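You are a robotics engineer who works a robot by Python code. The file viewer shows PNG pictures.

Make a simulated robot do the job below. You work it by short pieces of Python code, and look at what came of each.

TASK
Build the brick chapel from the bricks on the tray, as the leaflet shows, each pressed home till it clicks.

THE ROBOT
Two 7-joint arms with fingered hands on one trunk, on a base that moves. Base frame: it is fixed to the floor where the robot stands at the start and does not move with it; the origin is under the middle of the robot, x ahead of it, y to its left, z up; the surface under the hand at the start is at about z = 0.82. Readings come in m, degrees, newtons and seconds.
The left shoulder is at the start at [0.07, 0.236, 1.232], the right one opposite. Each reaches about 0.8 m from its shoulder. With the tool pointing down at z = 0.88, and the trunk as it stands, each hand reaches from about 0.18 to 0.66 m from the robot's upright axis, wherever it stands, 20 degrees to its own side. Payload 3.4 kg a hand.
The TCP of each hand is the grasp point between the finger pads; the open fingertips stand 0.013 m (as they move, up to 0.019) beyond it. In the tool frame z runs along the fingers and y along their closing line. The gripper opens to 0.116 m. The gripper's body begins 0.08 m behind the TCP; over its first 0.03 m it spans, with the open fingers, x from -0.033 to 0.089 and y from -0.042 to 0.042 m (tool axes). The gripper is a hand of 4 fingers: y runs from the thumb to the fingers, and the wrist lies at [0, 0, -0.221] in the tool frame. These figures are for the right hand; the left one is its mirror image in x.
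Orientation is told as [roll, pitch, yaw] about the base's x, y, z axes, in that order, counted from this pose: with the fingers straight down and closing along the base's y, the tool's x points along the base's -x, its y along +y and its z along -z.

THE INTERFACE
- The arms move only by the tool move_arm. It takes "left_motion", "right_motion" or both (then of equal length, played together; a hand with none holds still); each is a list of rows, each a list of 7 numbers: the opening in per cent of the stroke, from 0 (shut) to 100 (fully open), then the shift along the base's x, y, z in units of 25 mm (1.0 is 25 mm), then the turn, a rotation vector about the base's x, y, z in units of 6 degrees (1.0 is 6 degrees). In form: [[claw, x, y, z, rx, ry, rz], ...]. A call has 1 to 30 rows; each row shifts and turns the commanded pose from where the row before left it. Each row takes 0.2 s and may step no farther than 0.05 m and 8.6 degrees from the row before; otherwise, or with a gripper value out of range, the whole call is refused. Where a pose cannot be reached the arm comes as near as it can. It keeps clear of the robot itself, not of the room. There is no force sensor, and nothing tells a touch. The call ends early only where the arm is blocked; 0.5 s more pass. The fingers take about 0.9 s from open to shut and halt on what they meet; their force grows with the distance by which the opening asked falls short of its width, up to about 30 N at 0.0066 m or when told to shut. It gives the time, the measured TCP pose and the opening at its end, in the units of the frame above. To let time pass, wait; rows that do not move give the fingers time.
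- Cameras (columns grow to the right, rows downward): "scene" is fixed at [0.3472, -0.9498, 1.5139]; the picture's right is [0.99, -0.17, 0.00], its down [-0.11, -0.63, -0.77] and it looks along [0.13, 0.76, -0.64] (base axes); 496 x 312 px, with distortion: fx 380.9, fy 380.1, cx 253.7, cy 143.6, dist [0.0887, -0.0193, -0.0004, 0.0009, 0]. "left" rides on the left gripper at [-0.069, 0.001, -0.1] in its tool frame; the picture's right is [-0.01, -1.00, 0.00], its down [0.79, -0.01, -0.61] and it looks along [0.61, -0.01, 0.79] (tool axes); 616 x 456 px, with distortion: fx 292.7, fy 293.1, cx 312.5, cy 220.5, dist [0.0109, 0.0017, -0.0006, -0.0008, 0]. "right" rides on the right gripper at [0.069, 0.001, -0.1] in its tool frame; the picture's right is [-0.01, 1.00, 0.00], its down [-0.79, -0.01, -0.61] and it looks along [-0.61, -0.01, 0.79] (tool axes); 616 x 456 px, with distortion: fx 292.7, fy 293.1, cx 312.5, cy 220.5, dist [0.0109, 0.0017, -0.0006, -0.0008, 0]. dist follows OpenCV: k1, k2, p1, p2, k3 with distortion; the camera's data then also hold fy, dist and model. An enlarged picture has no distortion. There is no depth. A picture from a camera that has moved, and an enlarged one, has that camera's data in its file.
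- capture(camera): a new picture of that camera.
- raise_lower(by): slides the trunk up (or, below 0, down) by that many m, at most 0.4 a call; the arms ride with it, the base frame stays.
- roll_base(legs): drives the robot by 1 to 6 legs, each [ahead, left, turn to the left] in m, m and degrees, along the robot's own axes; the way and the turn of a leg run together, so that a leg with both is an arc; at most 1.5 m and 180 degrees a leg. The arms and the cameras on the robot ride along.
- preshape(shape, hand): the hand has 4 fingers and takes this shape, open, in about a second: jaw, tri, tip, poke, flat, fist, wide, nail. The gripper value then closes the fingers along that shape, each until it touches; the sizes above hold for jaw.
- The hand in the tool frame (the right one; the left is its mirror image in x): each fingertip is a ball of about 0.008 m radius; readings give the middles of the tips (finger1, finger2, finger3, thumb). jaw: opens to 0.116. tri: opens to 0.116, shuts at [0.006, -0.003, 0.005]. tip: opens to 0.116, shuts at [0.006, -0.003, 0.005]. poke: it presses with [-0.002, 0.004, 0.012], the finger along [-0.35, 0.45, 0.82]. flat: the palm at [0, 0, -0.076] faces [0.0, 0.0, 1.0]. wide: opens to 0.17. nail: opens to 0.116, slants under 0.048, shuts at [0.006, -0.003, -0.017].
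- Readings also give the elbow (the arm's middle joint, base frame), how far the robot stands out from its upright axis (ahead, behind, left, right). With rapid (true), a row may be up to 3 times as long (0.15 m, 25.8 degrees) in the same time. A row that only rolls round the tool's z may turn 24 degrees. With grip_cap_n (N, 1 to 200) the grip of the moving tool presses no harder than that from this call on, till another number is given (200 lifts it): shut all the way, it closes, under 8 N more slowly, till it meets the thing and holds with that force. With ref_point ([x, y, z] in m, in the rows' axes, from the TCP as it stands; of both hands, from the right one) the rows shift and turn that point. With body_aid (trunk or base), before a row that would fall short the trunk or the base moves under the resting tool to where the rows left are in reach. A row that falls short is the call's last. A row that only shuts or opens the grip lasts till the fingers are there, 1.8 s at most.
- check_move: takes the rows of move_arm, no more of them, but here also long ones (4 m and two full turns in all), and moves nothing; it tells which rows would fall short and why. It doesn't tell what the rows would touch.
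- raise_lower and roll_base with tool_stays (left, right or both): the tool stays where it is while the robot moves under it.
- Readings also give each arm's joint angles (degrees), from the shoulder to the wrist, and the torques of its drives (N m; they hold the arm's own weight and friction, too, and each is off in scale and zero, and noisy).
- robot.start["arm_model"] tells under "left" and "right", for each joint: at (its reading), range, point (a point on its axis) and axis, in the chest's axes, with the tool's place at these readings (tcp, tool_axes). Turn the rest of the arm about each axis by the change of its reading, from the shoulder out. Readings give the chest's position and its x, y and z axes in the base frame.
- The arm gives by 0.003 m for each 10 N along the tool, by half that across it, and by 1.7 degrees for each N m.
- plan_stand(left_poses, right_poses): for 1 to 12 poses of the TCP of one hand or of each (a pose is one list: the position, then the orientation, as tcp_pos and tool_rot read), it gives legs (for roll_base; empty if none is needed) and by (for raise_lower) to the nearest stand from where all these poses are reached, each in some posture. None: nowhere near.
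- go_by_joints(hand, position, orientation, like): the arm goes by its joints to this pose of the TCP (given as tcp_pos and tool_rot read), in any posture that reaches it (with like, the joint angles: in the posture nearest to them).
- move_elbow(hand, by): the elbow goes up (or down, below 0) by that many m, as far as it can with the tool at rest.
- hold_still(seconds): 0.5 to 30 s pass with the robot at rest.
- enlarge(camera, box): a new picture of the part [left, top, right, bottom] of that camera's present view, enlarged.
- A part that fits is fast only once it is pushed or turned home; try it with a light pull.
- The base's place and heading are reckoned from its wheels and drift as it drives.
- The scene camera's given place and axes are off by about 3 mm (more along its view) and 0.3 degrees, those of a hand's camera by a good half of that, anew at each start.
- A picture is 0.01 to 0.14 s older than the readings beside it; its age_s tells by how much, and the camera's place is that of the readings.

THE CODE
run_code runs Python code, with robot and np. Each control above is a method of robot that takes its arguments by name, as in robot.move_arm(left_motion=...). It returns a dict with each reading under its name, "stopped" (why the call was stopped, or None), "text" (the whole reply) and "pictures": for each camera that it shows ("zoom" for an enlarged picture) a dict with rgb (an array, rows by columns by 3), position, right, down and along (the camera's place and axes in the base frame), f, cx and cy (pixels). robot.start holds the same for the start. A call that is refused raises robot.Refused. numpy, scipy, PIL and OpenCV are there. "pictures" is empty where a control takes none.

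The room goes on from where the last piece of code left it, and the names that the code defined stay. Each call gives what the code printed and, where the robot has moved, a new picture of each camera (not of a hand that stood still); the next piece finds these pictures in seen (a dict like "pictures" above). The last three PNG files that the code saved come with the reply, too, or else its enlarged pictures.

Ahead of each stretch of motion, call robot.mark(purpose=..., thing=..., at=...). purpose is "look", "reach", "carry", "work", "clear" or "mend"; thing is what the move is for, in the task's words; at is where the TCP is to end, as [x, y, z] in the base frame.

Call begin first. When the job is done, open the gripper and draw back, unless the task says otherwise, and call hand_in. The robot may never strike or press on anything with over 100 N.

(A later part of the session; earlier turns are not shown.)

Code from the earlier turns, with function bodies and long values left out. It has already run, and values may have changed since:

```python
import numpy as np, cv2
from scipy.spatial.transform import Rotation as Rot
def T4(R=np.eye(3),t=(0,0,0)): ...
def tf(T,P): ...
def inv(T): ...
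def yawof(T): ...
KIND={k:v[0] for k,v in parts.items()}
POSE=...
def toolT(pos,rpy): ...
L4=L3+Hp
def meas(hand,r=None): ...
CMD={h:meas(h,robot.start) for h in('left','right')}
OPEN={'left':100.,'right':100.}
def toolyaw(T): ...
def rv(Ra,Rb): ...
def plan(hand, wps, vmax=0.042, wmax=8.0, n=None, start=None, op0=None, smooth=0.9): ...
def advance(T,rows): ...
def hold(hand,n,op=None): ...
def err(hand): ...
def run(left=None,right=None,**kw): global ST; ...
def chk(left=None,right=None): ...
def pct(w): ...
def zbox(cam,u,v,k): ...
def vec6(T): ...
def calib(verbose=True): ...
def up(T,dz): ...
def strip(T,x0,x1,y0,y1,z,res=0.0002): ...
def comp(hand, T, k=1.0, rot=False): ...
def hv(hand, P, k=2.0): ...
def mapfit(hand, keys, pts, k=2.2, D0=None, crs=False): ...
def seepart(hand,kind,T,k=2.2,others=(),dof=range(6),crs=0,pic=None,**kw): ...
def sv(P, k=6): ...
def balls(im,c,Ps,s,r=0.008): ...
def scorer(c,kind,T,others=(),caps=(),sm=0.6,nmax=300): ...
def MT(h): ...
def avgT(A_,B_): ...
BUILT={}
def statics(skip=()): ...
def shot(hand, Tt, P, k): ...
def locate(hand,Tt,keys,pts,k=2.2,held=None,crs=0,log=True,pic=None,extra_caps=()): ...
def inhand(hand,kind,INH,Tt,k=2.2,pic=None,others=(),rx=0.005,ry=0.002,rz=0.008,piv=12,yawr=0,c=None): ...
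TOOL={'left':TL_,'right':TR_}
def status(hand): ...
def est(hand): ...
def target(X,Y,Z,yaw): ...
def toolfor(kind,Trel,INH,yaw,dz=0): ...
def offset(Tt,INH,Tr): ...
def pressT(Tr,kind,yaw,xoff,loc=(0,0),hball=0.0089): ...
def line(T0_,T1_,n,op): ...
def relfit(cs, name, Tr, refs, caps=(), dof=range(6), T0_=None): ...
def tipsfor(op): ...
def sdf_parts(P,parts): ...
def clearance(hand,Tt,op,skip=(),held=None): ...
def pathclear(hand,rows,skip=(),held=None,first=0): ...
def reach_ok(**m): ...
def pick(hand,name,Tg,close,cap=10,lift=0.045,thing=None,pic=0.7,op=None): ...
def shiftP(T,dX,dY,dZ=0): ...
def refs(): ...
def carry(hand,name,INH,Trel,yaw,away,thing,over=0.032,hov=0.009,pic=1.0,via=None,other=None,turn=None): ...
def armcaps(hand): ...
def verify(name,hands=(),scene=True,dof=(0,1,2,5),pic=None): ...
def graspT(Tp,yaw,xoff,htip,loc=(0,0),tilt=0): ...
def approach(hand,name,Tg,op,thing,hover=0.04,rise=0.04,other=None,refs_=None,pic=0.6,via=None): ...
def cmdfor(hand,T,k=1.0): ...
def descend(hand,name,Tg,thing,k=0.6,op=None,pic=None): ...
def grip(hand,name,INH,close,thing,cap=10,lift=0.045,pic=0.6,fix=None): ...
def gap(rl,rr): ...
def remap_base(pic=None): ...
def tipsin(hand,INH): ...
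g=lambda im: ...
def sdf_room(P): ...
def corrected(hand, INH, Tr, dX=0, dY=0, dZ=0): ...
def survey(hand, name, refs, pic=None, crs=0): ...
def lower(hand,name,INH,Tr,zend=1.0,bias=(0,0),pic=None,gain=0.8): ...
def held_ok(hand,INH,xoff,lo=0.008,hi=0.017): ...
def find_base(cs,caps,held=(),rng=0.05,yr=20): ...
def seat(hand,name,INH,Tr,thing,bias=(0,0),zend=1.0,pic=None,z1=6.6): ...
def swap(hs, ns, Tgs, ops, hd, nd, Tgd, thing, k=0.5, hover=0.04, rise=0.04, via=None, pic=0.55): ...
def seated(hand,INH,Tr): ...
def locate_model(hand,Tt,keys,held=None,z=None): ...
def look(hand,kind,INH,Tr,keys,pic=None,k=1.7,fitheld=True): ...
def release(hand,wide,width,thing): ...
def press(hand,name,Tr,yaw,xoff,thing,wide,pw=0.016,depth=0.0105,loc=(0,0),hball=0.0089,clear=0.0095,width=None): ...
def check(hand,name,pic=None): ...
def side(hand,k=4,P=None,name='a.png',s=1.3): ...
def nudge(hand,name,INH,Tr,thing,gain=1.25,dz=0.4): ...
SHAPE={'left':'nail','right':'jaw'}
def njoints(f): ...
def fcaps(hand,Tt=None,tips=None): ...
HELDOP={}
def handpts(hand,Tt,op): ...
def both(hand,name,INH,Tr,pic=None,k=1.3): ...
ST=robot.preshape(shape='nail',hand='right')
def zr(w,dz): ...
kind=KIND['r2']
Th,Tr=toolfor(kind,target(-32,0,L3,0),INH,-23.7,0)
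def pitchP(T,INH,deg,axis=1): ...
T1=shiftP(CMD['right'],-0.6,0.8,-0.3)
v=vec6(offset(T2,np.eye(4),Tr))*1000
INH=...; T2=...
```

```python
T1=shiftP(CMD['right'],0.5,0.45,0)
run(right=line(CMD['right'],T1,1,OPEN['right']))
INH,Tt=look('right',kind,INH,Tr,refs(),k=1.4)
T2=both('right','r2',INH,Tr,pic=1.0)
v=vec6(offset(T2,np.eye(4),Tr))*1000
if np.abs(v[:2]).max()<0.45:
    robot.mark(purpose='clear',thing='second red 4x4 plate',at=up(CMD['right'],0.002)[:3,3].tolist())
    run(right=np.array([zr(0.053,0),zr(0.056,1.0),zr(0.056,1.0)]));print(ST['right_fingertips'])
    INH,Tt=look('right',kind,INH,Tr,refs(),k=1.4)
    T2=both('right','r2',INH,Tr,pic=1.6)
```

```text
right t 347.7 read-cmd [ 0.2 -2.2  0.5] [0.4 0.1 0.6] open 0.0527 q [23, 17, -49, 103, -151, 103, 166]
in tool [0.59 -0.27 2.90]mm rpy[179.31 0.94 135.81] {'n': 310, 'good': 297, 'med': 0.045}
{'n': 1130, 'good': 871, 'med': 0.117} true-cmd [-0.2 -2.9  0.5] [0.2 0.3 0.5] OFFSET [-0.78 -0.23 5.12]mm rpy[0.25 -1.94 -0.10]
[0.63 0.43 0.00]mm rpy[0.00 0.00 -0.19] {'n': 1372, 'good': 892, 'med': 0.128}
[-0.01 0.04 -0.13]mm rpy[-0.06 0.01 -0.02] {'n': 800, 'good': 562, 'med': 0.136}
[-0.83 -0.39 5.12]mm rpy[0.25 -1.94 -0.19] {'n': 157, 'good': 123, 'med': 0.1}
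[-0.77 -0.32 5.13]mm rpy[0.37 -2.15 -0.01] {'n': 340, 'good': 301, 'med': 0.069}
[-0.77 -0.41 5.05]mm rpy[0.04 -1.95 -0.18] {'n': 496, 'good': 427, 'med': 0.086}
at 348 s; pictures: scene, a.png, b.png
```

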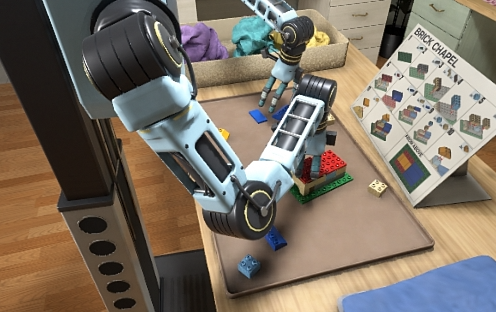

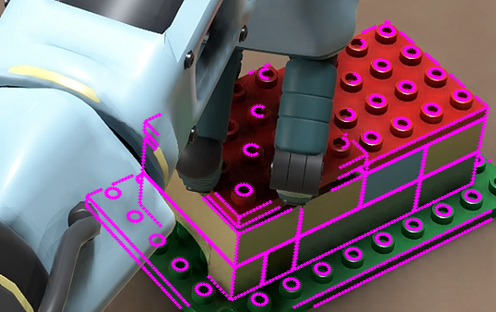

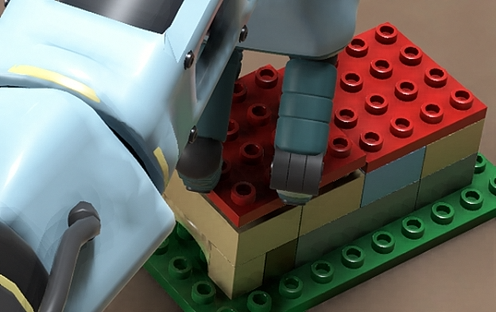

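```python
T1=shiftP(CMD['right'],0.65,0.2,0.1)
run(right=line(CMD['right'],T1,1,OPEN['right']))
INH,Tt=look('right',kind,INH,Tr,refs(),k=1.4)
T2=both('right','r2',INH,Tr,pic=1.0)
v=vec6(offset(T2,np.eye(4),Tr))*1000
if np.abs(v[:2]).max()<0.48:
    robot.mark(purpose='clear',thing='second red 4x4 plate',at=up(CMD['right'],0.002)[:3,3].tolist())
    run(right=np.array([zr(0.053,0),zr(0.056,1.0),zr(0.056,1.0)]));print(ST['right_fingertips'])
    INH,Tt=look('right',kind,INH,Tr,refs(),k=1.4)
    T2=both('right','r2',INH,Tr,pic=1.6)
```

```text
right t 348.3 read-cmd [0.6 0.2 0.6] [0.4 0.1 0.5] open 0.0527 q [23, 16, -49, 103, -151, 103, 166]
in tool [0.60 -0.30 2.88]mm rpy[179.29 0.98 135.79] {'n': 309, 'good': 298, 'med': 0.053}
{'n': 1144, 'good': 886, 'med': 0.114} true-cmd [ 0.  -1.9  0.5] [0.3 0.1 0.8] OFFSET [0.45 0.74 5.24]mm rpy[0.17 -2.15 0.24]
[0.10 0.33 0.00]mm rpy[0.00 0.00 -0.46] {'n': 1380, 'good': 917, 'med': 0.124}
[-0.01 -0.01 -0.11]mm rpy[-0.03 -0.03 0.02] {'n': 811, 'good': 585, 'med': 0.138}
[0.84 0.66 5.25]mm rpy[0.19 -2.15 -0.05] {'n': 157, 'good': 105, 'med': 0.138}
[0.47 0.69 5.22]mm rpy[0.28 -2.22 0.28] {'n': 340, 'good': 306, 'med': 0.074}
[0.48 0.62 5.21]mm rpy[-0.02 -1.96 0.21] {'n': 498, 'good': 407, 'med': 0.106}
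at 348 s; pictures: scene, a.png, b.png
```

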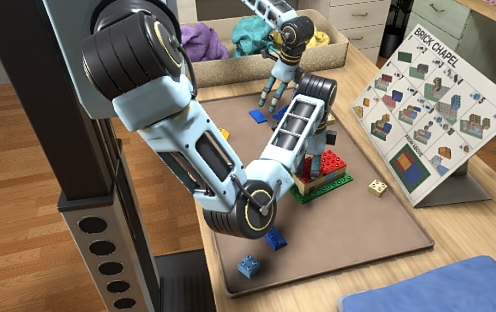

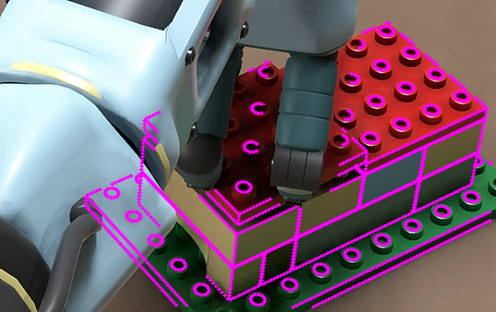

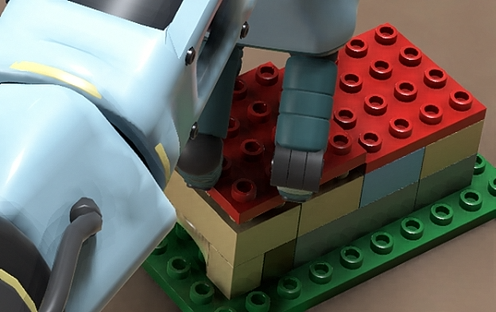

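```python
c=tf(CMD['right']@INH,[0,0,0])+POSE['base'][:3,0]*0.032;R=Rot.from_rotvec(np.radians(-1.1)*POSE['base'][:3,1]).as_matrix()
T1=shiftP(T4(R,c-R@c)@CMD['right'],-0.6,-0.9,-0.2)
run(right=line(CMD['right'],T1,4,OPEN['right']))
INH,Tt=look('right',kind,INH,Tr,refs(),k=1.4)
T2=both('right','r2',INH,Tr,pic=1.4)
```

```text
right t 349.4 read-cmd [0.5 1.2 1.3] [-0.1  0.3  0.5] open 0.0527 q [22, 17, -49, 104, -152, 103, 166]
in tool [0.63 -0.27 2.84]mm rpy[179.29 0.90 135.81] {'n': 311, 'good': 299, 'med': 0.048}
{'n': 1146, 'good': 857, 'med': 0.108} true-cmd [-0.  -0.9  1.2] [-0.1  0.1  0.9] OFFSET [0.18 0.82 5.21]mm rpy[-0.13 -3.03 0.28]
[0.10 0.32 0.00]mm rpy[0.00 0.00 -0.45] {'n': 1387, 'good': 928, 'med': 0.117}
[0.01 -0.04 -0.20]mm rpy[0.02 -0.07 0.04] {'n': 810, 'good': 568, 'med': 0.141}
[0.40 0.70 5.22]mm rpy[-0.11 -3.03 -0.01] {'n': 153, 'good': 114, 'med': 0.101}
[0.26 0.73 5.17]mm rpy[-0.14 -3.08 0.33] {'n': 340, 'good': 311, 'med': 0.069}
[0.25 0.68 5.15]mm rpy[-0.32 -2.80 0.23] {'n': 490, 'good': 433, 'med': 0.086}
at 349 s; pictures: scene, a.png, b.png
```

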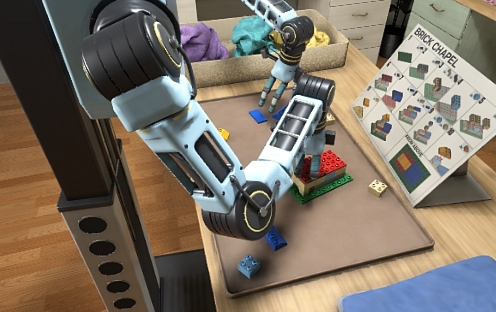

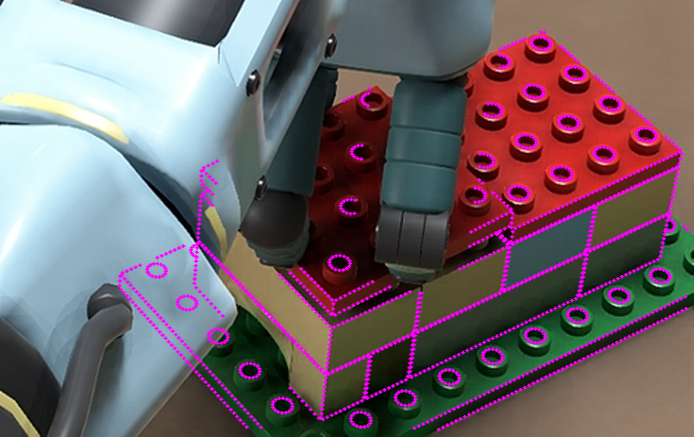

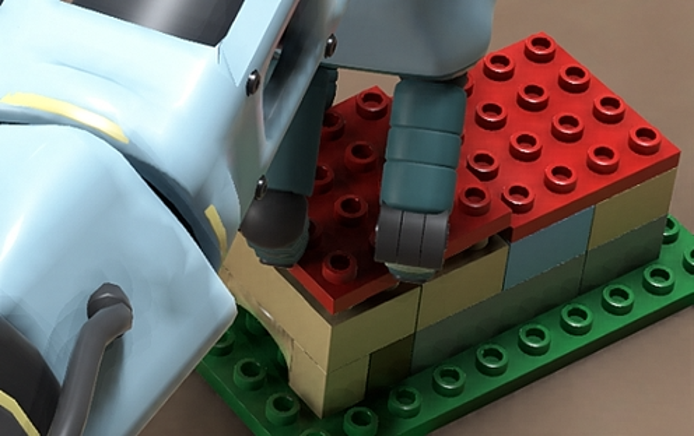

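```python
T1=shiftP(CMD['right'],-0.1,-0.75,0)
run(right=line(CMD['right'],T1,2,OPEN['right']))
INH,Tt=look('right',kind,INH,Tr,refs(),k=1.4)
T2=both('right','r2',INH,Tr,pic=1.4)
```

```text
right t 350.0 read-cmd [-0.3 -1.1  0.6] [0.1 0.3 0.4] open 0.0527 q [22, 17, -49, 104, -152, 102, 166]
in tool [0.60 -0.27 2.87]mm rpy[179.29 0.88 135.81] {'n': 309, 'good': 299, 'med': 0.045}
{'n': 1139, 'good': 847, 'med': 0.12} true-cmd [-0.3 -0.9  0.8] [0.  0.2 0.8] OFFSET [-0.13 0.17 4.79]mm rpy[0.01 -2.94 0.20]
[0.04 0.51 0.00]mm rpy[0.00 0.00 -0.50] {'n': 1377, 'good': 905, 'med': 0.117}
[-0.01 -0.03 -0.08]mm rpy[-0.04 0.03 0.01] {'n': 805, 'good': 570, 'med': 0.141}
[0.03 -0.04 4.80]mm rpy[0.02 -2.94 0.06] {'n': 152, 'good': 121, 'med': 0.112}
[-0.11 0.14 4.71]mm rpy[0.09 -3.10 0.24] {'n': 341, 'good': 277, 'med': 0.084}
[-0.07 0.03 4.61]mm rpy[-0.16 -2.82 0.13] {'n': 492, 'good': 393, 'med': 0.105}
at 350 s; pictures: scene, a.png, b.png
```

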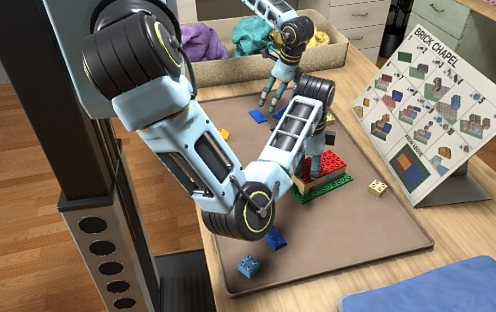

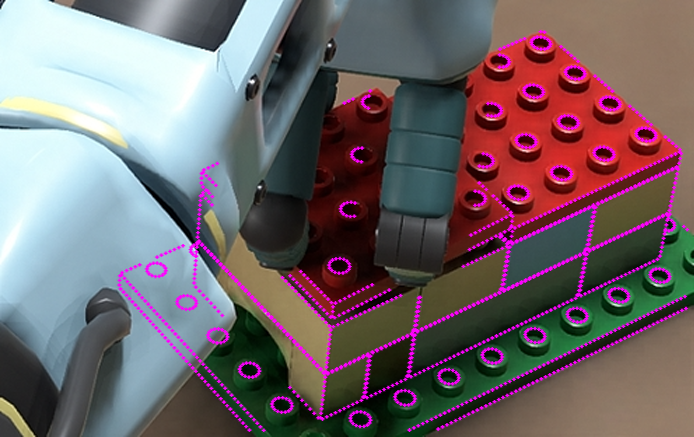

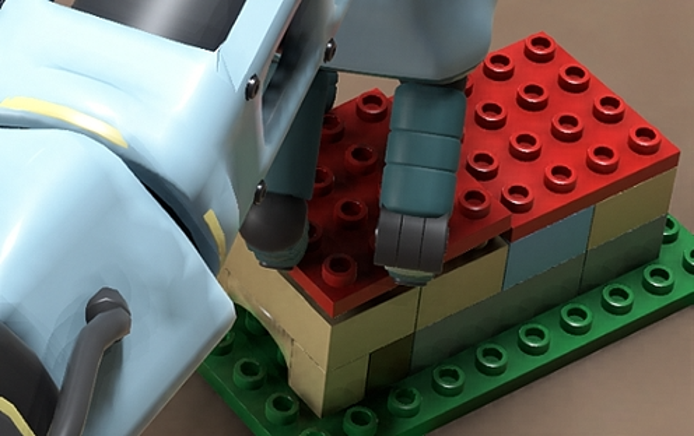

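```python
robot.mark(purpose='clear',thing='second red 4x4 plate',at=up(CMD['right'],0.002)[:3,3].tolist())
run(right=np.array([zr(0.053,0),zr(0.056,1.0),zr(0.056,1.0)]));print(ST['right_fingertips'])
INH,Tt=look('right',kind,INH,Tr,refs(),k=1.4)
T2=both('right','r2',INH,Tr,pic=1.6)
```

```text
right t 351.1 read-cmd [-0.1 -0.2  0.9] [0.1 0.1 0.3] open 0.056 q [22, 17, -49, 104, -152, 103, 166]
[[0.0194, 0.0334, -0.0074], [-0.0191, 0.031, -0.0085], [-0.0195, -0.0316, -0.0079], [0.0191, -0.0339, -0.0092]]
in tool [1.04 -0.40 4.77]mm rpy[179.73 -0.35 135.74] {'n': 358, 'good': 345, 'med': 0.048}
{'n': 1161, 'good': 861, 'med': 0.118} true-cmd [ 0.2 -1.   0.1] [0.1 0.1 0.5] OFFSET [-0.09 0.10 4.19]mm rpy[0.44 -1.87 -0.00]
[0.27 -0.13 0.00]mm rpy[0.00 0.00 -0.20] {'n': 1365, 'good': 905, 'med': 0.12}
[-0.03 0.00 -0.12]mm rpy[-0.05 -0.01 -0.00] {'n': 825, 'good': 588, 'med': 0.136}
[0.12 -0.09 4.20]mm rpy[0.45 -1.87 -0.18] {'n': 154, 'good': 123, 'med': 0.122}
[-0.08 0.05 4.18]mm rpy[0.55 -1.98 0.09] {'n': 393, 'good': 321, 'med': 0.09}
[-0.03 -0.05 4.07]mm rpy[0.25 -1.76 -0.06] {'n': 549, 'good': 440, 'med': 0.1}
at 351 s; pictures: scene, right, a.png, b.png
```

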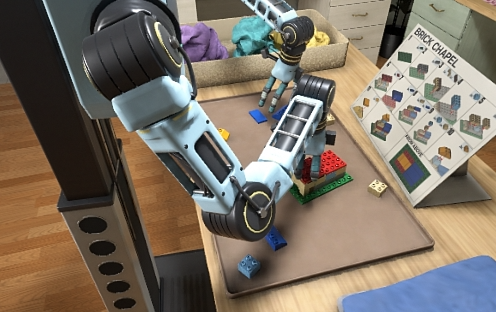

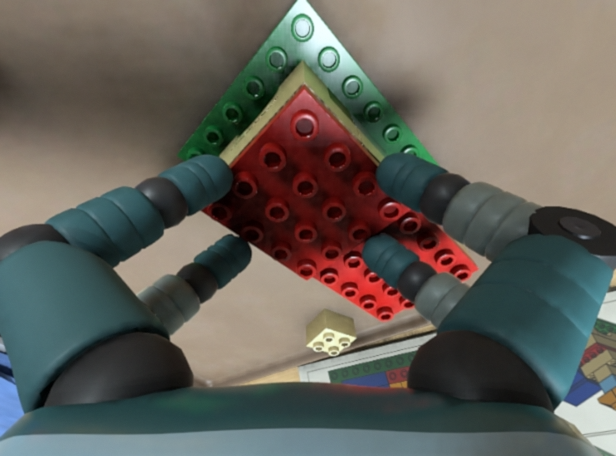

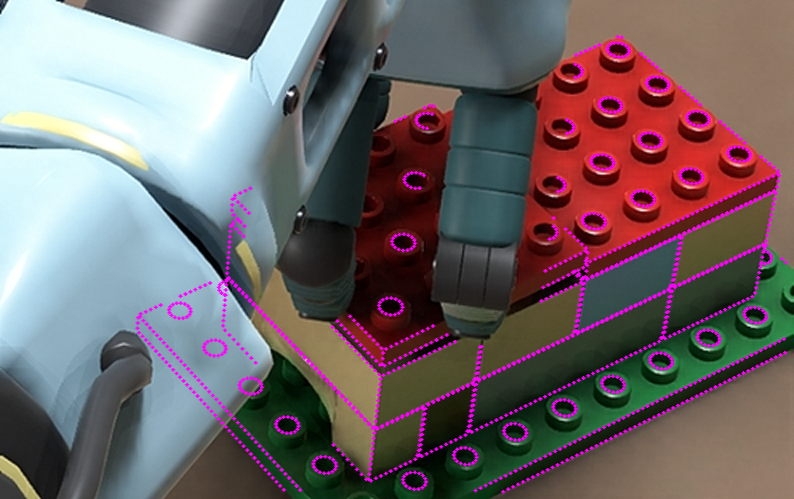

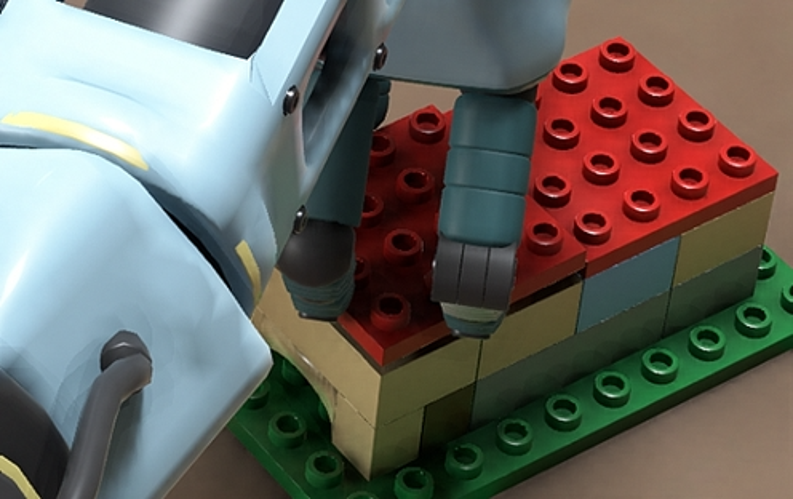

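```python
HELDOP['right']=0
Pc=(POSE['base']@Tr)[:3,3];Tw=toolT([Pc[0],Pc[1],TOOL['right'][2,3]+0.009],[0,0,yawof(POSE['base'])-45]);Tc=cmdfor('right',Tw)
robot.mark(purpose='work',thing='second red 4x4 plate',at=up(Tw,-0.018)[:3,3].tolist())
run(right=np.vstack([line(CMD['right'],Tc,2,pct(0.056)),hold('right',1,pct(0.030))]));print(ST['right_fingertips'])
INH,Tt=look('right',kind,T4(t=(0,0,0.009))@INH,Tr,refs(),k=1.4,pic=1.2);tipsin('right',INH)
```

```text
right t 353.3 read-cmd [-0.5 -0.1  0.4] [-0.1  0.   0.1] open 0.0298 q [24, 16, -49, 104, -151, 106, 167]
[[0.0187, 0.0237, -0.0166], [-0.0193, 0.0237, -0.0176], [-0.0194, -0.0225, -0.0174], [0.0184, -0.0231, -0.0181]]
in tool [-0.69 0.82 13.87]mm rpy[-179.40 2.00 135.28] {'n': 320, 'good': 291, 'med': 0.045}
{'n': 1267, 'good': 917, 'med': 0.125} true-cmd [-0.9 -1.4  0.2] [-0.1 -0.1  0.3] OFFSET [-0.09 0.14 4.22]mm rpy[0.44 -2.00 -0.01]
tips in brick frame [[3.4, 30.2, 30.1], [30.4, 3.5, 30.4], [-2.0, -29.4, 31.7], [-29.3, -3.2, 33.0]]
at 353 s; pictures: scene, right, a.png
```

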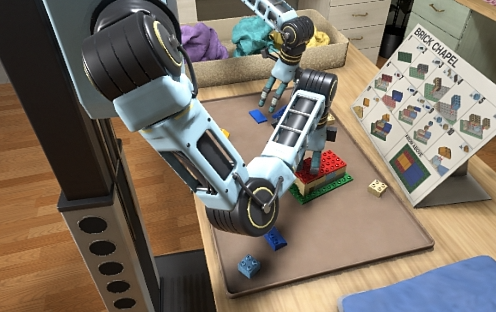

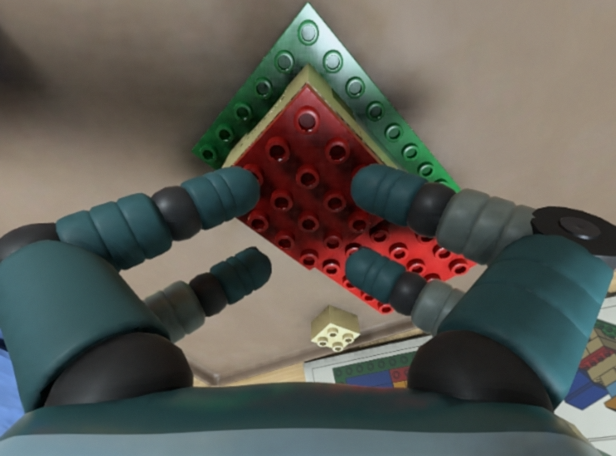

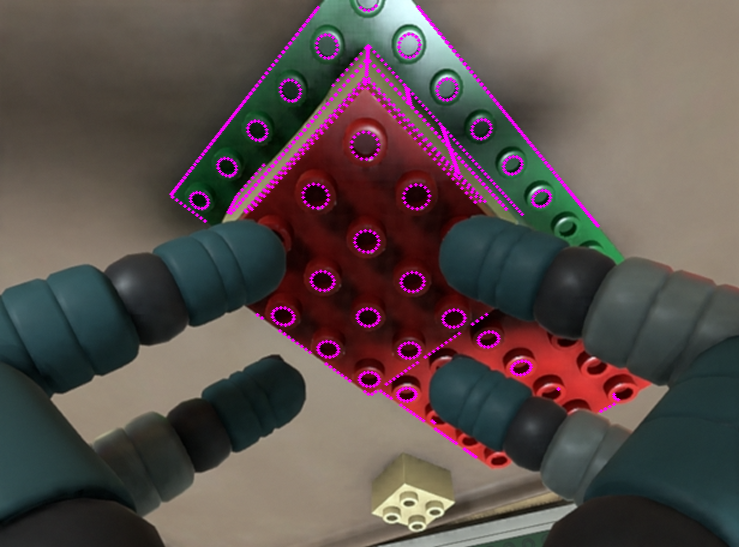

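```python
T0=CMD['right'];T1=up(T0,-0.010);T2=up(T0,-0.026)
run(right=np.vstack([line(T0,up(T0,-0.003),1,pct(0.019)),line(up(T0,-0.003),T1,2,pct(0.019)),line(T1,T2,5,pct(0.019))]));print(ST['right_fingertips'])
INH,Tt=look('right',kind,T4(t=(0,0,-0.0145))@INH,Tr,refs(),k=1.4,pic=1.2);tipsin('right',INH)
T2=both('right','r2',INH,Tr,pic=1.6)
```

```text
right t 355.5 read-cmd [-0.5 -2.2 10.4] [ 0.1 -0.3  0.1] open 0.021 q [23, 16, -50, 101, -152, 103, 166]
[[0.0191, 0.0158, -0.0188], [-0.0193, 0.017, -0.0192], [-0.0193, -0.0187, -0.0173], [0.0197, -0.0187, -0.0182]]
in tool [-0.96 0.38 -0.11]mm rpy[-179.97 -0.50 135.31] {'n': 203, 'good': 195, 'med': 0.051}
{'n': 1192, 'good': 894, 'med': 0.115} true-cmd [-1.  -0.9 11.2] [ 0.1 -0.5  0.2] OFFSET [-0.05 0.15 3.19]mm rpy[-0.07 0.01 -0.08]
tips in brick frame [[-3.6, 25.1, 18.6], [24.6, -1.1, 19.3], [-0.5, -26.5, 17.2], [-28.3, 1.0, 17.8]]
[0.28 -0.13 0.00]mm rpy[0.00 0.00 -0.20] {'n': 1403, 'good': 944, 'med': 0.125}
[-0.05 0.05 0.01]mm rpy[-0.05 0.02 0.02] {'n': 763, 'good': 512, 'med': 0.143}
[0.27 -0.10 3.19]mm rpy[-0.07 0.01 -0.24] {'n': 180, 'good': 140, 'med': 0.146}
[0.04 -0.02 3.01]mm rpy[0.04 -0.26 -0.00] {'n': 233, 'good': 185, 'med': 0.1}
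[0.01 -0.06 3.06]mm rpy[-0.30 0.06 -0.13] {'n': 412, 'good': 299, 'med': 0.114}
at 356 s; pictures: scene, right, a.png, b.png
```

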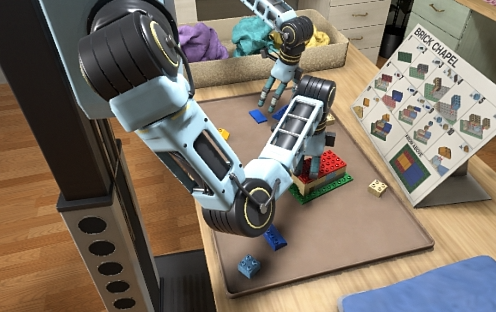

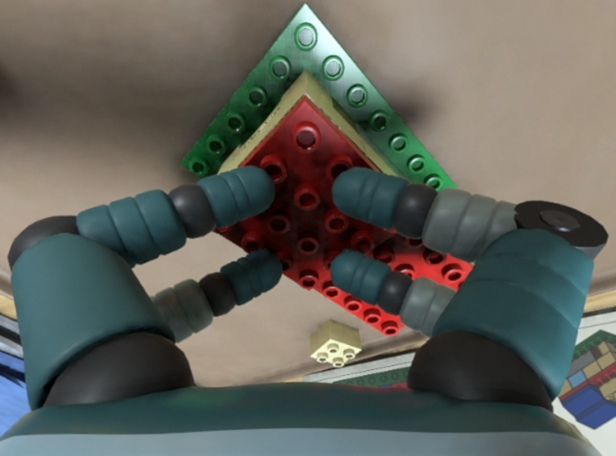

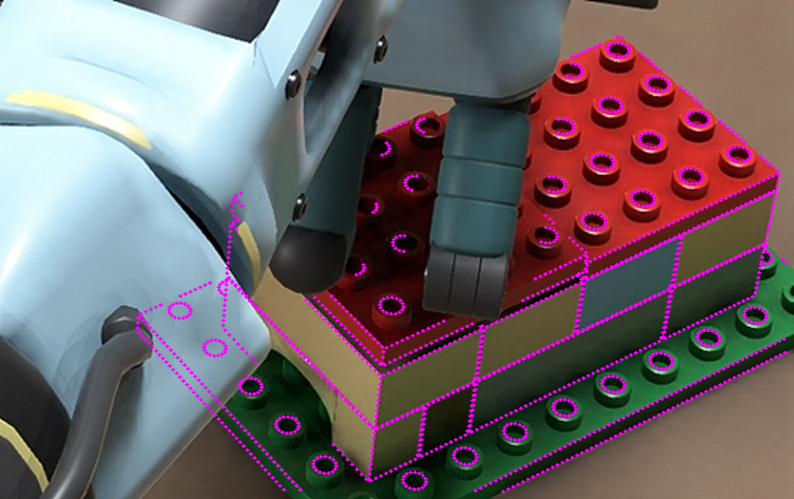

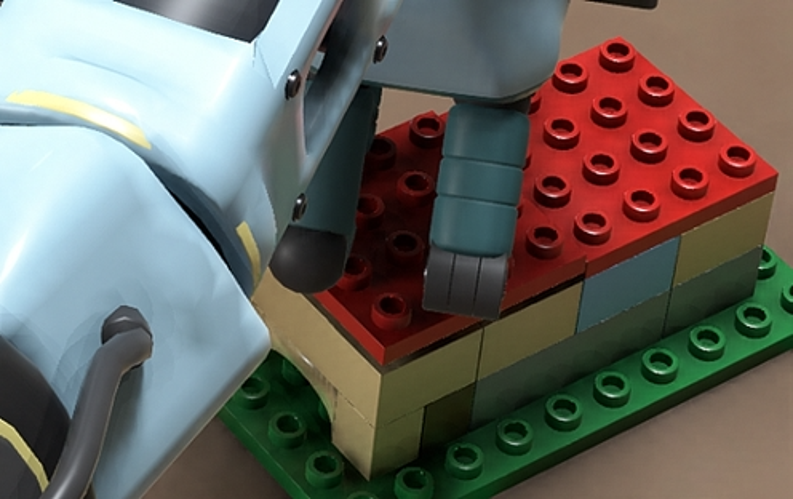

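```python
T0=CMD['right'];run(right=line(T0,up(T0,-0.010),5,OPEN['right']));print(ST['right_fingertips'])
INH,Tt=look('right',kind,INH,Tr,refs(),k=1.4)
T2=both('right','r2',INH,Tr,pic=1.6)
```

```text
right t 357.4 read-cmd [-0.   0.1 20.8] [ 0.8 -1.  -0.1] open 0.0155 q [23, 16, -49, 102, -152, 103, 166]
STOPPED stopped in row 5 (right hand): the arm was blocked; the commanded pose is now the measured one
[[0.0195, 0.017, -0.016], [-0.0191, 0.0188, -0.0142], [-0.0195, -0.0177, -0.0148], [0.0194, -0.0155, -0.0182]]
in tool [0.17 0.66 3.30]mm rpy[179.59 -1.40 135.13] {'n': 207, 'good': 199, 'med': 0.049}
{'n': 1211, 'good': 890, 'med': 0.109} true-cmd [-0.2 -1.7 21.6] [ 0.8 -1.1  0.1] OFFSET [-0.11 0.16 0.17]mm rpy[-0.05 0.04 -0.02]
[0.33 -0.01 0.00]mm rpy[0.00 0.00 -0.21] {'n': 1399, 'good': 928, 'med': 0.126}
[0.01 -0.00 -0.05]mm rpy[-0.05 -0.02 0.03] {'n': 808, 'good': 563, 'med': 0.141}
[0.18 -0.09 0.17]mm rpy[-0.05 0.04 -0.12] {'n': 188, 'good': 150, 'med': 0.106}
[0.03 -0.05 -0.09]mm rpy[-0.24 -0.15 0.01] {'n': 247, 'good': 212, 'med': 0.07}
[-0.00 -0.05 -0.01]mm rpy[-0.32 0.15 -0.03] {'n': 439, 'good': 354, 'med': 0.102}
at 357 s; pictures: scene, right, a.png, b.png
```

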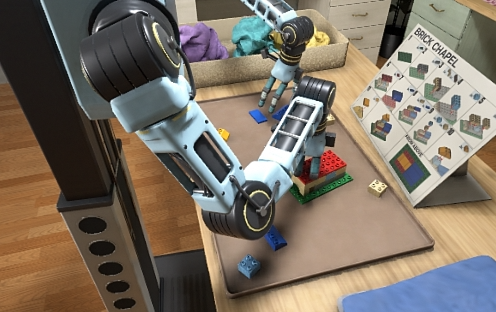

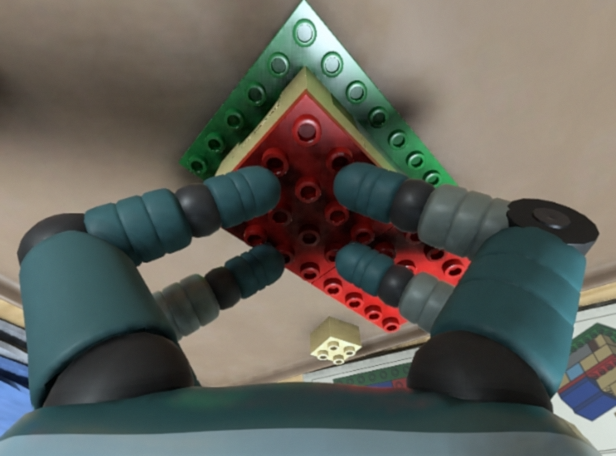

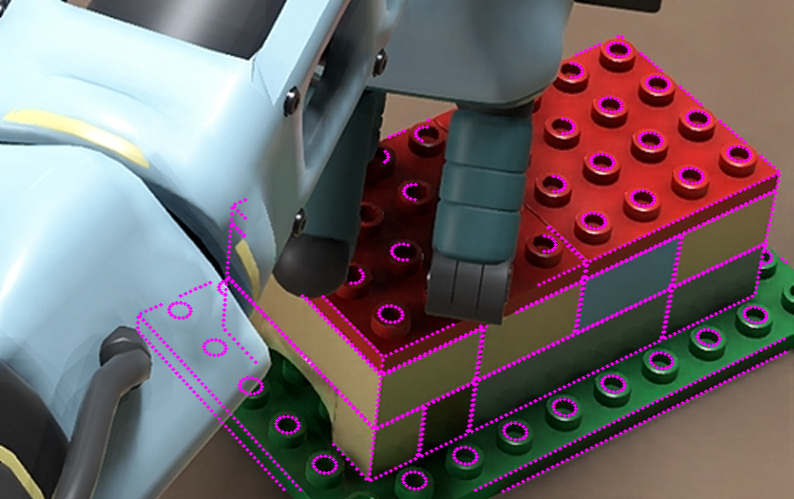

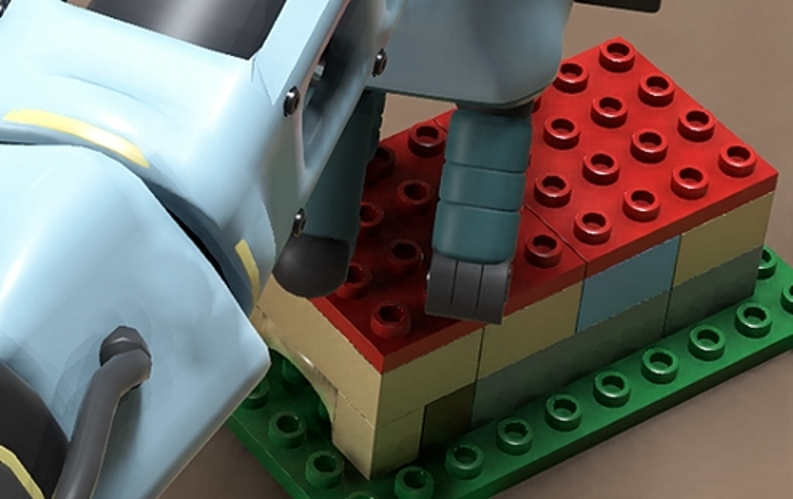

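```python
BUILT['r2']=Tr;CMD['right']=est('right');print(ST['text'][:400])
ST=robot.preshape(shape='jaw',hand='left');SHAPE['left']='jaw';OPEN['left']=100.
CMD['right']=est('right');remap_base()
ok=survey('left','s1',[],pic=0.8)
Tgs1=graspT(POSE['s1'],134.3,0.019,0.0105,(0,0.005),tilt=12)
Tgs2=graspT(POSE['s2'],200.6,-0.019,0.0105,(0,0.005))
SHAPE['right']='jaw';print(clearance('right',Tgs2,pct(0.074),['s2']),clearance('left',Tgs1,pct(0.074),['s1']));SHAPE['right']='nail'
T0=CMD['right'];Tm=toolT(0.5*(T0[:3,3]+Tgs2[:3,3]),[0,0,90]);Tm[2,3]=T0[2,3]+0.035
Ta=toolT(T0[:3,3]+[0,0,0.012],[0,0,toolyaw(T0)]);Tb=toolT(T0[:3,3]+[-0.005,-0.005,0.035],[0,0,toolyaw(T0)+12])
rr=plan('right',[(Ta,None,0.4),(Tb,pct(0.04),1),(Tm,100,1),(up(Tgs2,0.045),None,1)],wmax=8.4,smooth=0.5)
Tc=cmdfor('left',Tgs1,0.6);rl=plan('left',[(up(Tc,0.030),pct(0.074),0.5),(up(Tc,0.012),None,0.35),(Tc,None,0.25)])
print(len(rr),len(rl),pathclear('right',rr,first=2),pathclear('left',rl,['s1']),np.abs(rr[:,4:]).max()*6)
```

```text
time: 357.4
left_tcp_pos: [0.5874, 0.0041, 0.8857]
left_tool_rot: [0.0, -12.1, 134.3]
left_opening: 0.1151
left_shape: nail
left_fingertips: [[-0.0187, 0.0658, 0.004], [0.019, 0.0657, 0.004], [0.0189, -0.0655, 0.0038], [-0.0184, -0.066, 0.0055]]
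left_joint angles: [68.2, 54.8, -97.1, 105.4, -107.9, 82.0, 98.7]
left_joint torques: [11.42, 3.41, 6.02, 1.65, 0.09, 0.39, -0.34]
left_elbow: [0.4323, 0.
plate moved [0.40 -0.27 0.00]mm rpy[0.00 0.00 -0.22] {'n': 1406, 'good': 1038, 'med': 0.137}
s1 seen off by [-0.3 -0.3 -0.2] 0.0 {'n': 272, 'good': 260, 'med': 0.041} true-cmd [-0.8  1.9  1.2]
((np.float64(36.9), 'ot'), np.float64(2.5)) ((np.float64(4.7), 'bt'), np.float64(2.5))
29 6 (6.7, 'r2', 18) (1.8, 'room', 5) 8.215047747470635
at 358 s; pictures: scene, right, b.png
```

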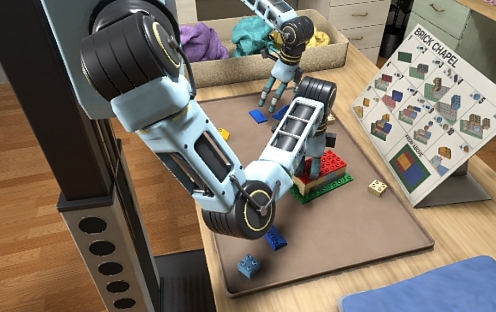

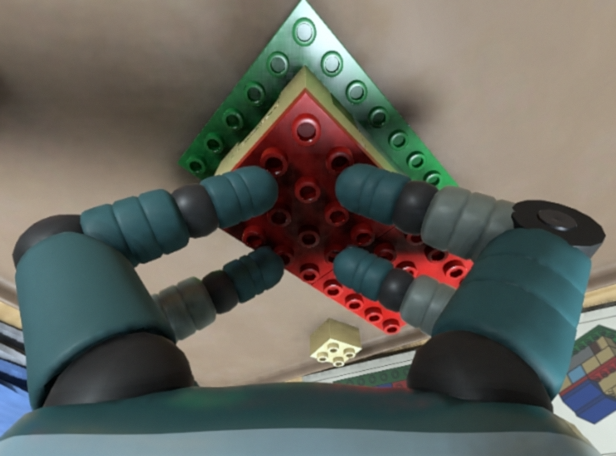

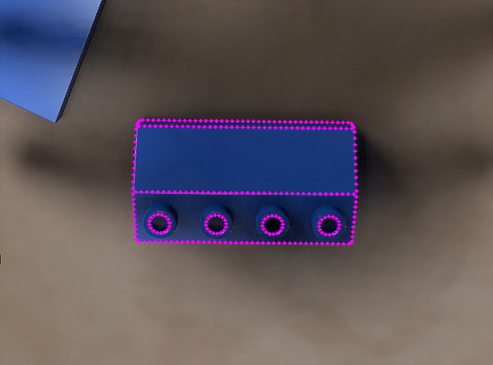

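```python
Tm[2,3]=T0[2,3]+0.04
rr=plan('right',[(Ta,None,0.4),(Tb,pct(0.03),1),(Tm,pct(0.05),1),(up(Tgs2,0.045),100,1)],wmax=8.4,smooth=0.5)
pc=pathclear('right',rr,first=3);print(len(rr),pc);assert pc[0]>6 and reach_ok(left=rl,right=rr)
robot.mark(purpose='reach',thing='blue slope',at=Tgs1[:3,3].tolist())
run(left=rl,right=rr)
INH,info=inhand('left',KIND['s1'],inv(Tgs1)@POSE['s1'],Tgs1,pic=1.0);tipsin('left',INH)
```

```text
29 (23.1, 'r2', 18)
left t 364.6 read-cmd [-0.1  2.1  0. ] [0.1 0.1 0.2] open 0.0748 q [64, 52, -99, 100, -111, 77, 98]
right t 364.6 read-cmd [-0.1 -1.2 -1.5] [0.2 0.3 0.1] open 0.115 q [49, 64, -88, 133, -128, 77, -37]
in tool [16.18 0.37 15.86]mm rpy[-168.12 -0.03 90.12] {'n': 268, 'good': 234, 'med': 0.049}
tips in brick frame [[44.4, -31.9, 17.7], [44.0, 5.8, 9.8], [-44.9, 4.6, 9.9], [-44.8, -31.7, 17.5]]
at 365 s; pictures: scene, right, left, a.png
```

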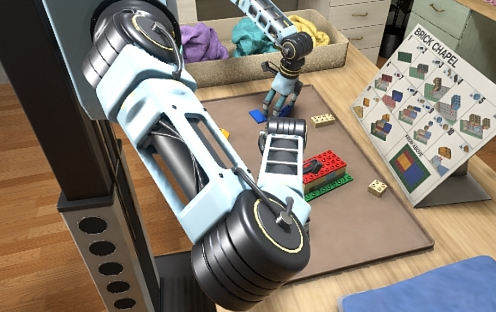

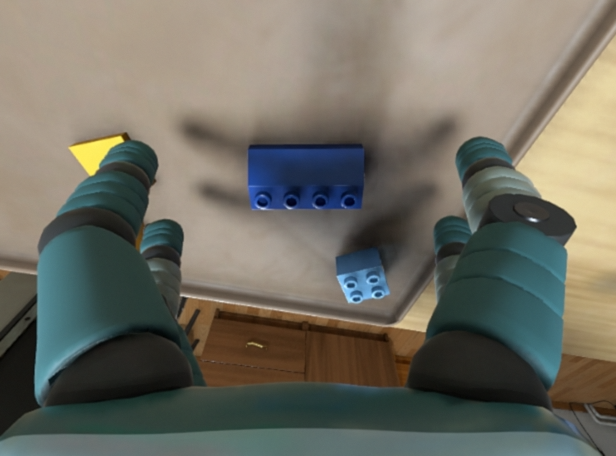

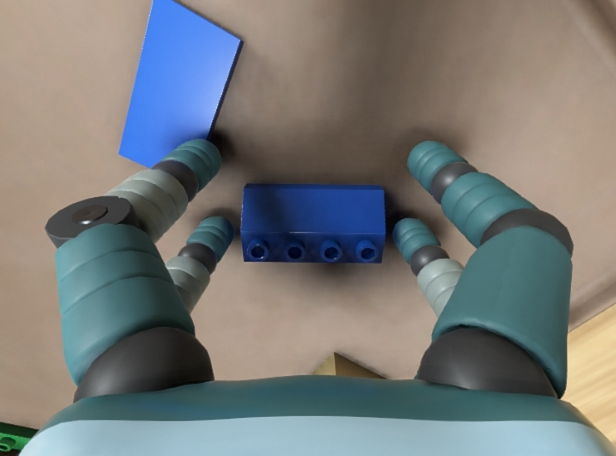

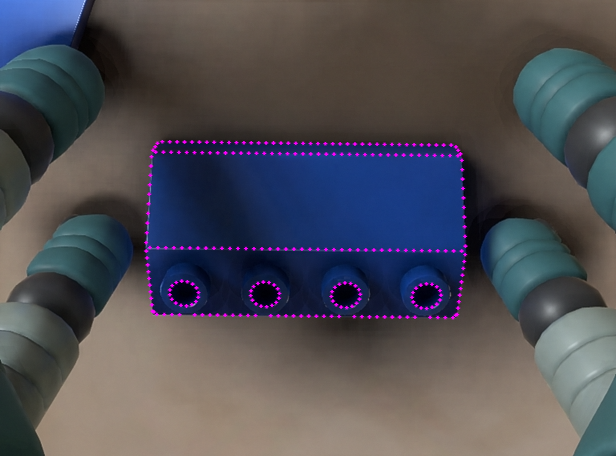

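```python
INH=grip('left','s1',INH,0.044,'blue slope',cap=10,lift=0.04,pic=0.9);tipsin('left',INH);print(held_ok('left',INH,0.019))
```

```text
left t 365.8 read-cmd [-0.1  2.1  0. ] [0.1 0.1 0.2] open 0.0466 q [64, 52, -99, 100, -111, 77, 98]
[[-0.0184, 0.0219, 0.0032], [0.0187, 0.0366, 0.0051], [0.0184, -0.0369, 0.0052], [-0.0186, -0.0275, 0.0023]]
left t 367.3 read-cmd [-0.3  1.  -0.1] [0.1 0.1 0.2] open 0.0465 q [68, 55, -96, 106, -108, 82, 99]
[[-0.0184, 0.0219, 0.0032], [0.0187, 0.0366, 0.0051], [0.0184, -0.0369, 0.0052], [-0.0186, -0.0275, 0.0023]]
in tool [15.96 0.21 15.25]mm rpy[-167.77 0.31 90.34] {'n': 193, 'good': 180, 'med': 0.032}
tips in brick frame [[22.0, -30.9, 18.9], [36.4, 5.0, 9.1], [-37.1, 4.3, 9.5], [-27.4, -31.2, 20.2]]
True
at 367 s; pictures: scene, left, a.png
```

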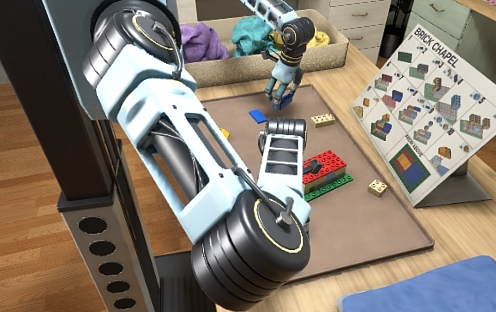

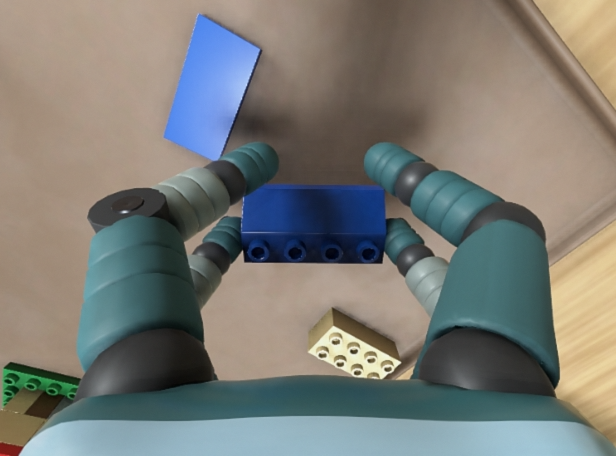

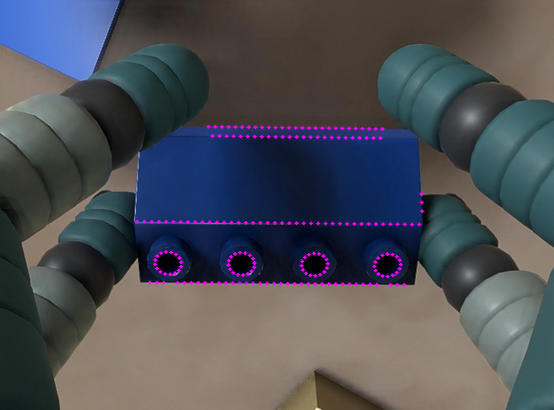

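```python
kind=KIND['s1']
Th,Tr=toolfor(kind,target(32,16,L4,180),INH,111.3,0);print(gap(plan('left',[(Th,None,1)]),hold('right',1)),clearance('left',up(Th,0.0033),pct(0.060)))
INH,Tr=carry('left','s1',INH,target(32,16,L4,180),111.3,(0,4),'blue slope',over=0.022,hov=0.009,pic=1.2)
```

```text
0.114 ((np.float64(0.5), 'r2'), np.float64(55.6))
11 rows, clear (5.1, 'r1', 10)
left t 370.7 read-cmd [0.9 2.3 0.4] [0.3 0.  0.1] open 0.0467 q [70, 4, -95, 72, -107, 90, 93]
in tool [16.15 0.11 15.37]mm rpy[-167.78 0.13 90.06] {'n': 191, 'good': 157, 'med': 0.079}
{'n': 1206, 'good': 1118, 'med': 0.081} true-cmd [ 1.2  3.8 -0.8] [0.2 0.  0.1] OFFSET [2.70 7.01 8.04]mm rpy[0.18 -0.28 0.33]
at 371 s; pictures: scene, left, a.png
```

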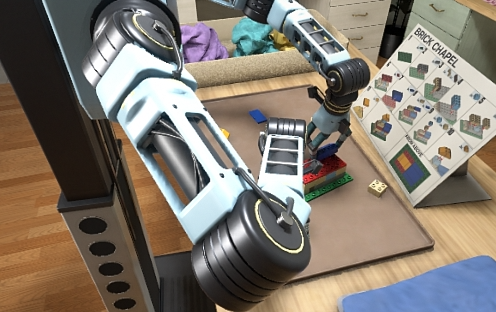

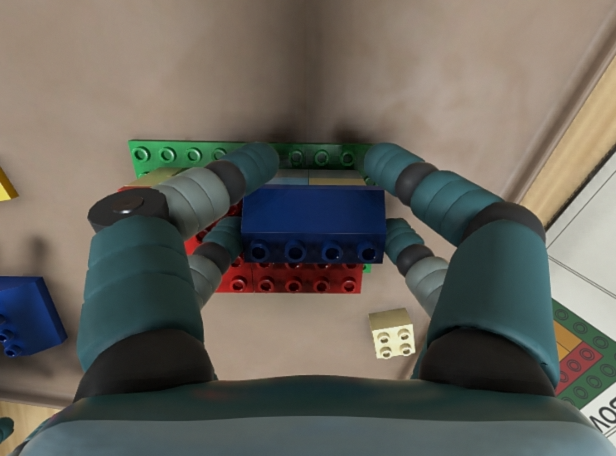

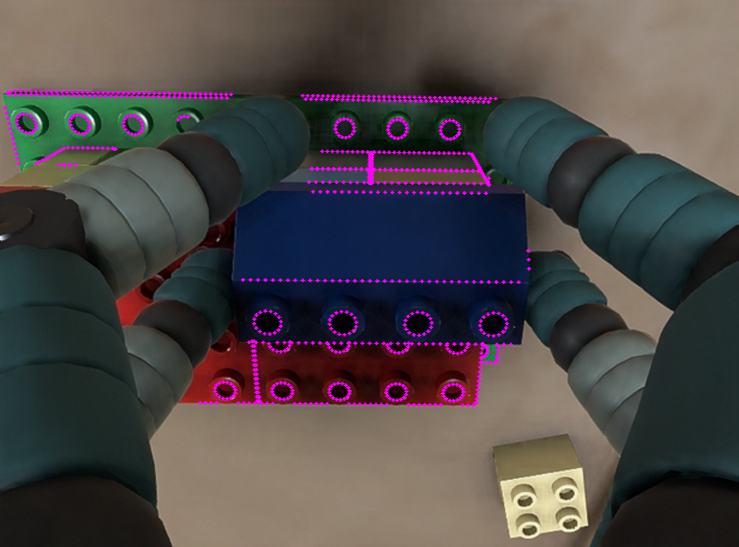

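```python
def near(hand,name,INH,Tr,thing,d=(0,0),z1=5.4,pic=0.9):
    robot.mark(purpose='carry',thing=thing,at=((POSE['base']@Tr)@inv(INH))[:3,3].tolist())
    v=vec6(offset(TOOL[hand],INH,Tr))*1000
    T1=corrected(hand,INH,Tr,*d,z1);n=int(np.clip(np.ceil(np.linalg.norm(v[:2])/5),2,6))
    run(**{hand:line(CMD[hand],T1,n,OPEN[hand])})
    return look(hand,KIND[name],INH,Tr,refs(),pic=pic)[0]
INH=near('left','s1',INH,Tr,'blue slope',(0,0.4))
```

```text
left t 371.6 read-cmd [ 0.6  3.  -0.1] [ 0.4 -0.1  0.1] open 0.0467 q [70, 2, -96, 70, -107, 90, 92]
in tool [16.09 0.03 15.43]mm rpy[-167.99 -0.16 89.86] {'n': 191, 'good': 158, 'med': 0.057}
{'n': 1476, 'good': 1195, 'med': 0.099} true-cmd [0.3 3.8 0.7] [ 0.3 -0.1  0. ] OFFSET [-0.78 0.76 6.79]mm rpy[0.43 -0.56 0.05]
at 372 s; pictures: scene, left, a.png
```

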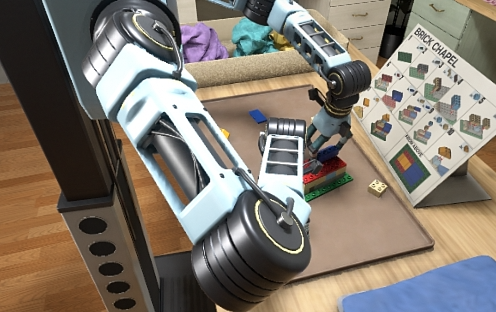

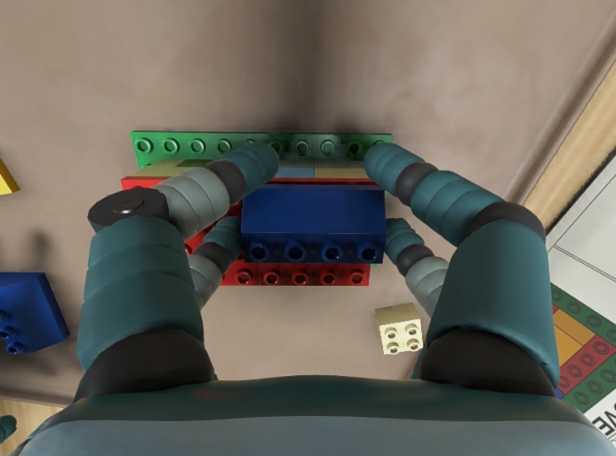

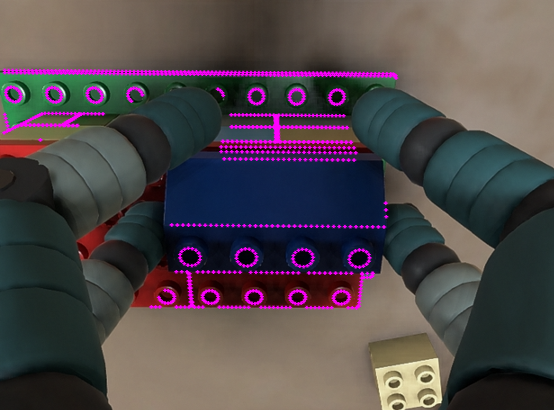

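```python
T1=shiftP(CMD['left'],0.15,-0.4,-1.6);T2=up(T1,-0.0034)
run(left=np.vstack([line(CMD['left'],T1,1,OPEN['left']),line(T1,T2,2,OPEN['left'])]))
INH,Tt=look('left',kind,INH,Tr,refs(),pic=1.0);print(seated('left',INH,Tr))
```

```text
left t 372.4 read-cmd [1.2 2.5 2.2] [ 0.4 -0.1 -0. ] open 0.0467 q [70, 2, -96, 69, -107, 90, 92]
in tool [15.90 0.10 14.92]mm rpy[-168.39 0.43 90.22] {'n': 193, 'good': 160, 'med': 0.049}
{'n': 1490, 'good': 1253, 'med': 0.087} true-cmd [0.9 3.  2.6] [ 0.3 -0.1 -0.1] OFFSET [-0.38 -0.49 4.28]mm rpy[0.80 0.09 -0.24]
False
at 372 s; pictures: scene, left, a.png
```

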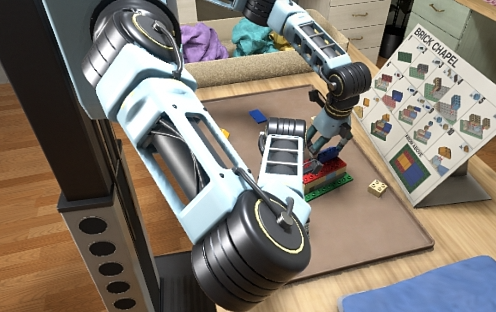

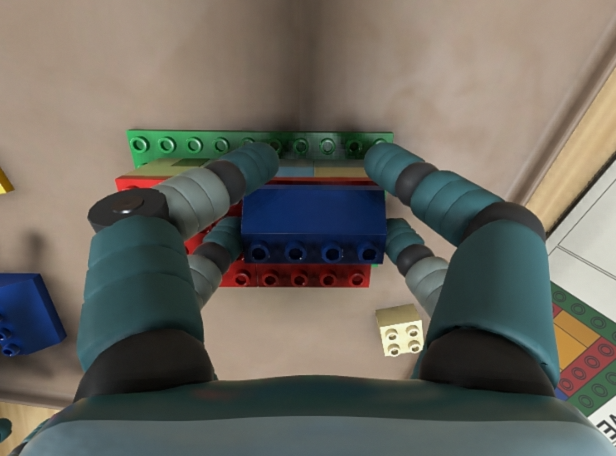

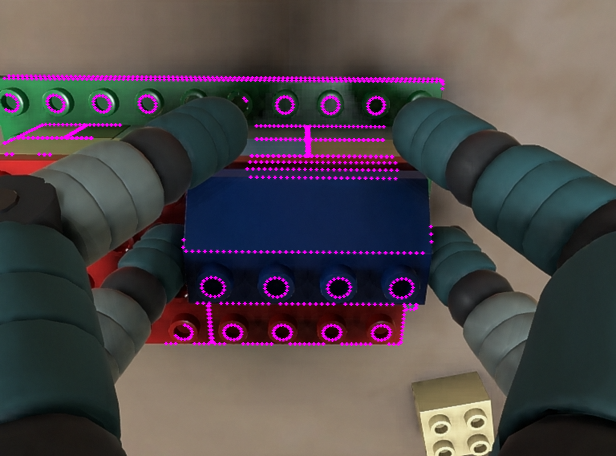

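```python
T2=both('left','s1',INH,Tr,pic=1.8);tipsin('left',INH)
```

```text
[-0.16 0.02 0.00]mm rpy[0.00 0.00 -0.03] {'n': 748, 'good': 564, 'med': 0.128}
[-0.03 0.01 0.05]mm rpy[0.16 0.02 0.01] {'n': 835, 'good': 667, 'med': 0.123}
[-0.50 -0.95 4.27]mm rpy[0.80 0.09 -0.12] {'n': 214, 'good': 154, 'med': 0.134}
[-0.63 -0.42 4.28]mm rpy[0.65 0.80 -0.54] {'n': 193, 'good': 151, 'med': 0.068}
[-0.38 -0.90 3.79]mm rpy[-0.07 0.17 -0.06] {'n': 406, 'good': 334, 'med': 0.085}
tips in brick frame [[22.0, -31.2, 18.2], [36.6, 4.8, 8.8], [-36.9, 4.3, 9.3], [-27.4, -31.3, 19.5]]
at 372 s; pictures: a.png, b.png
```

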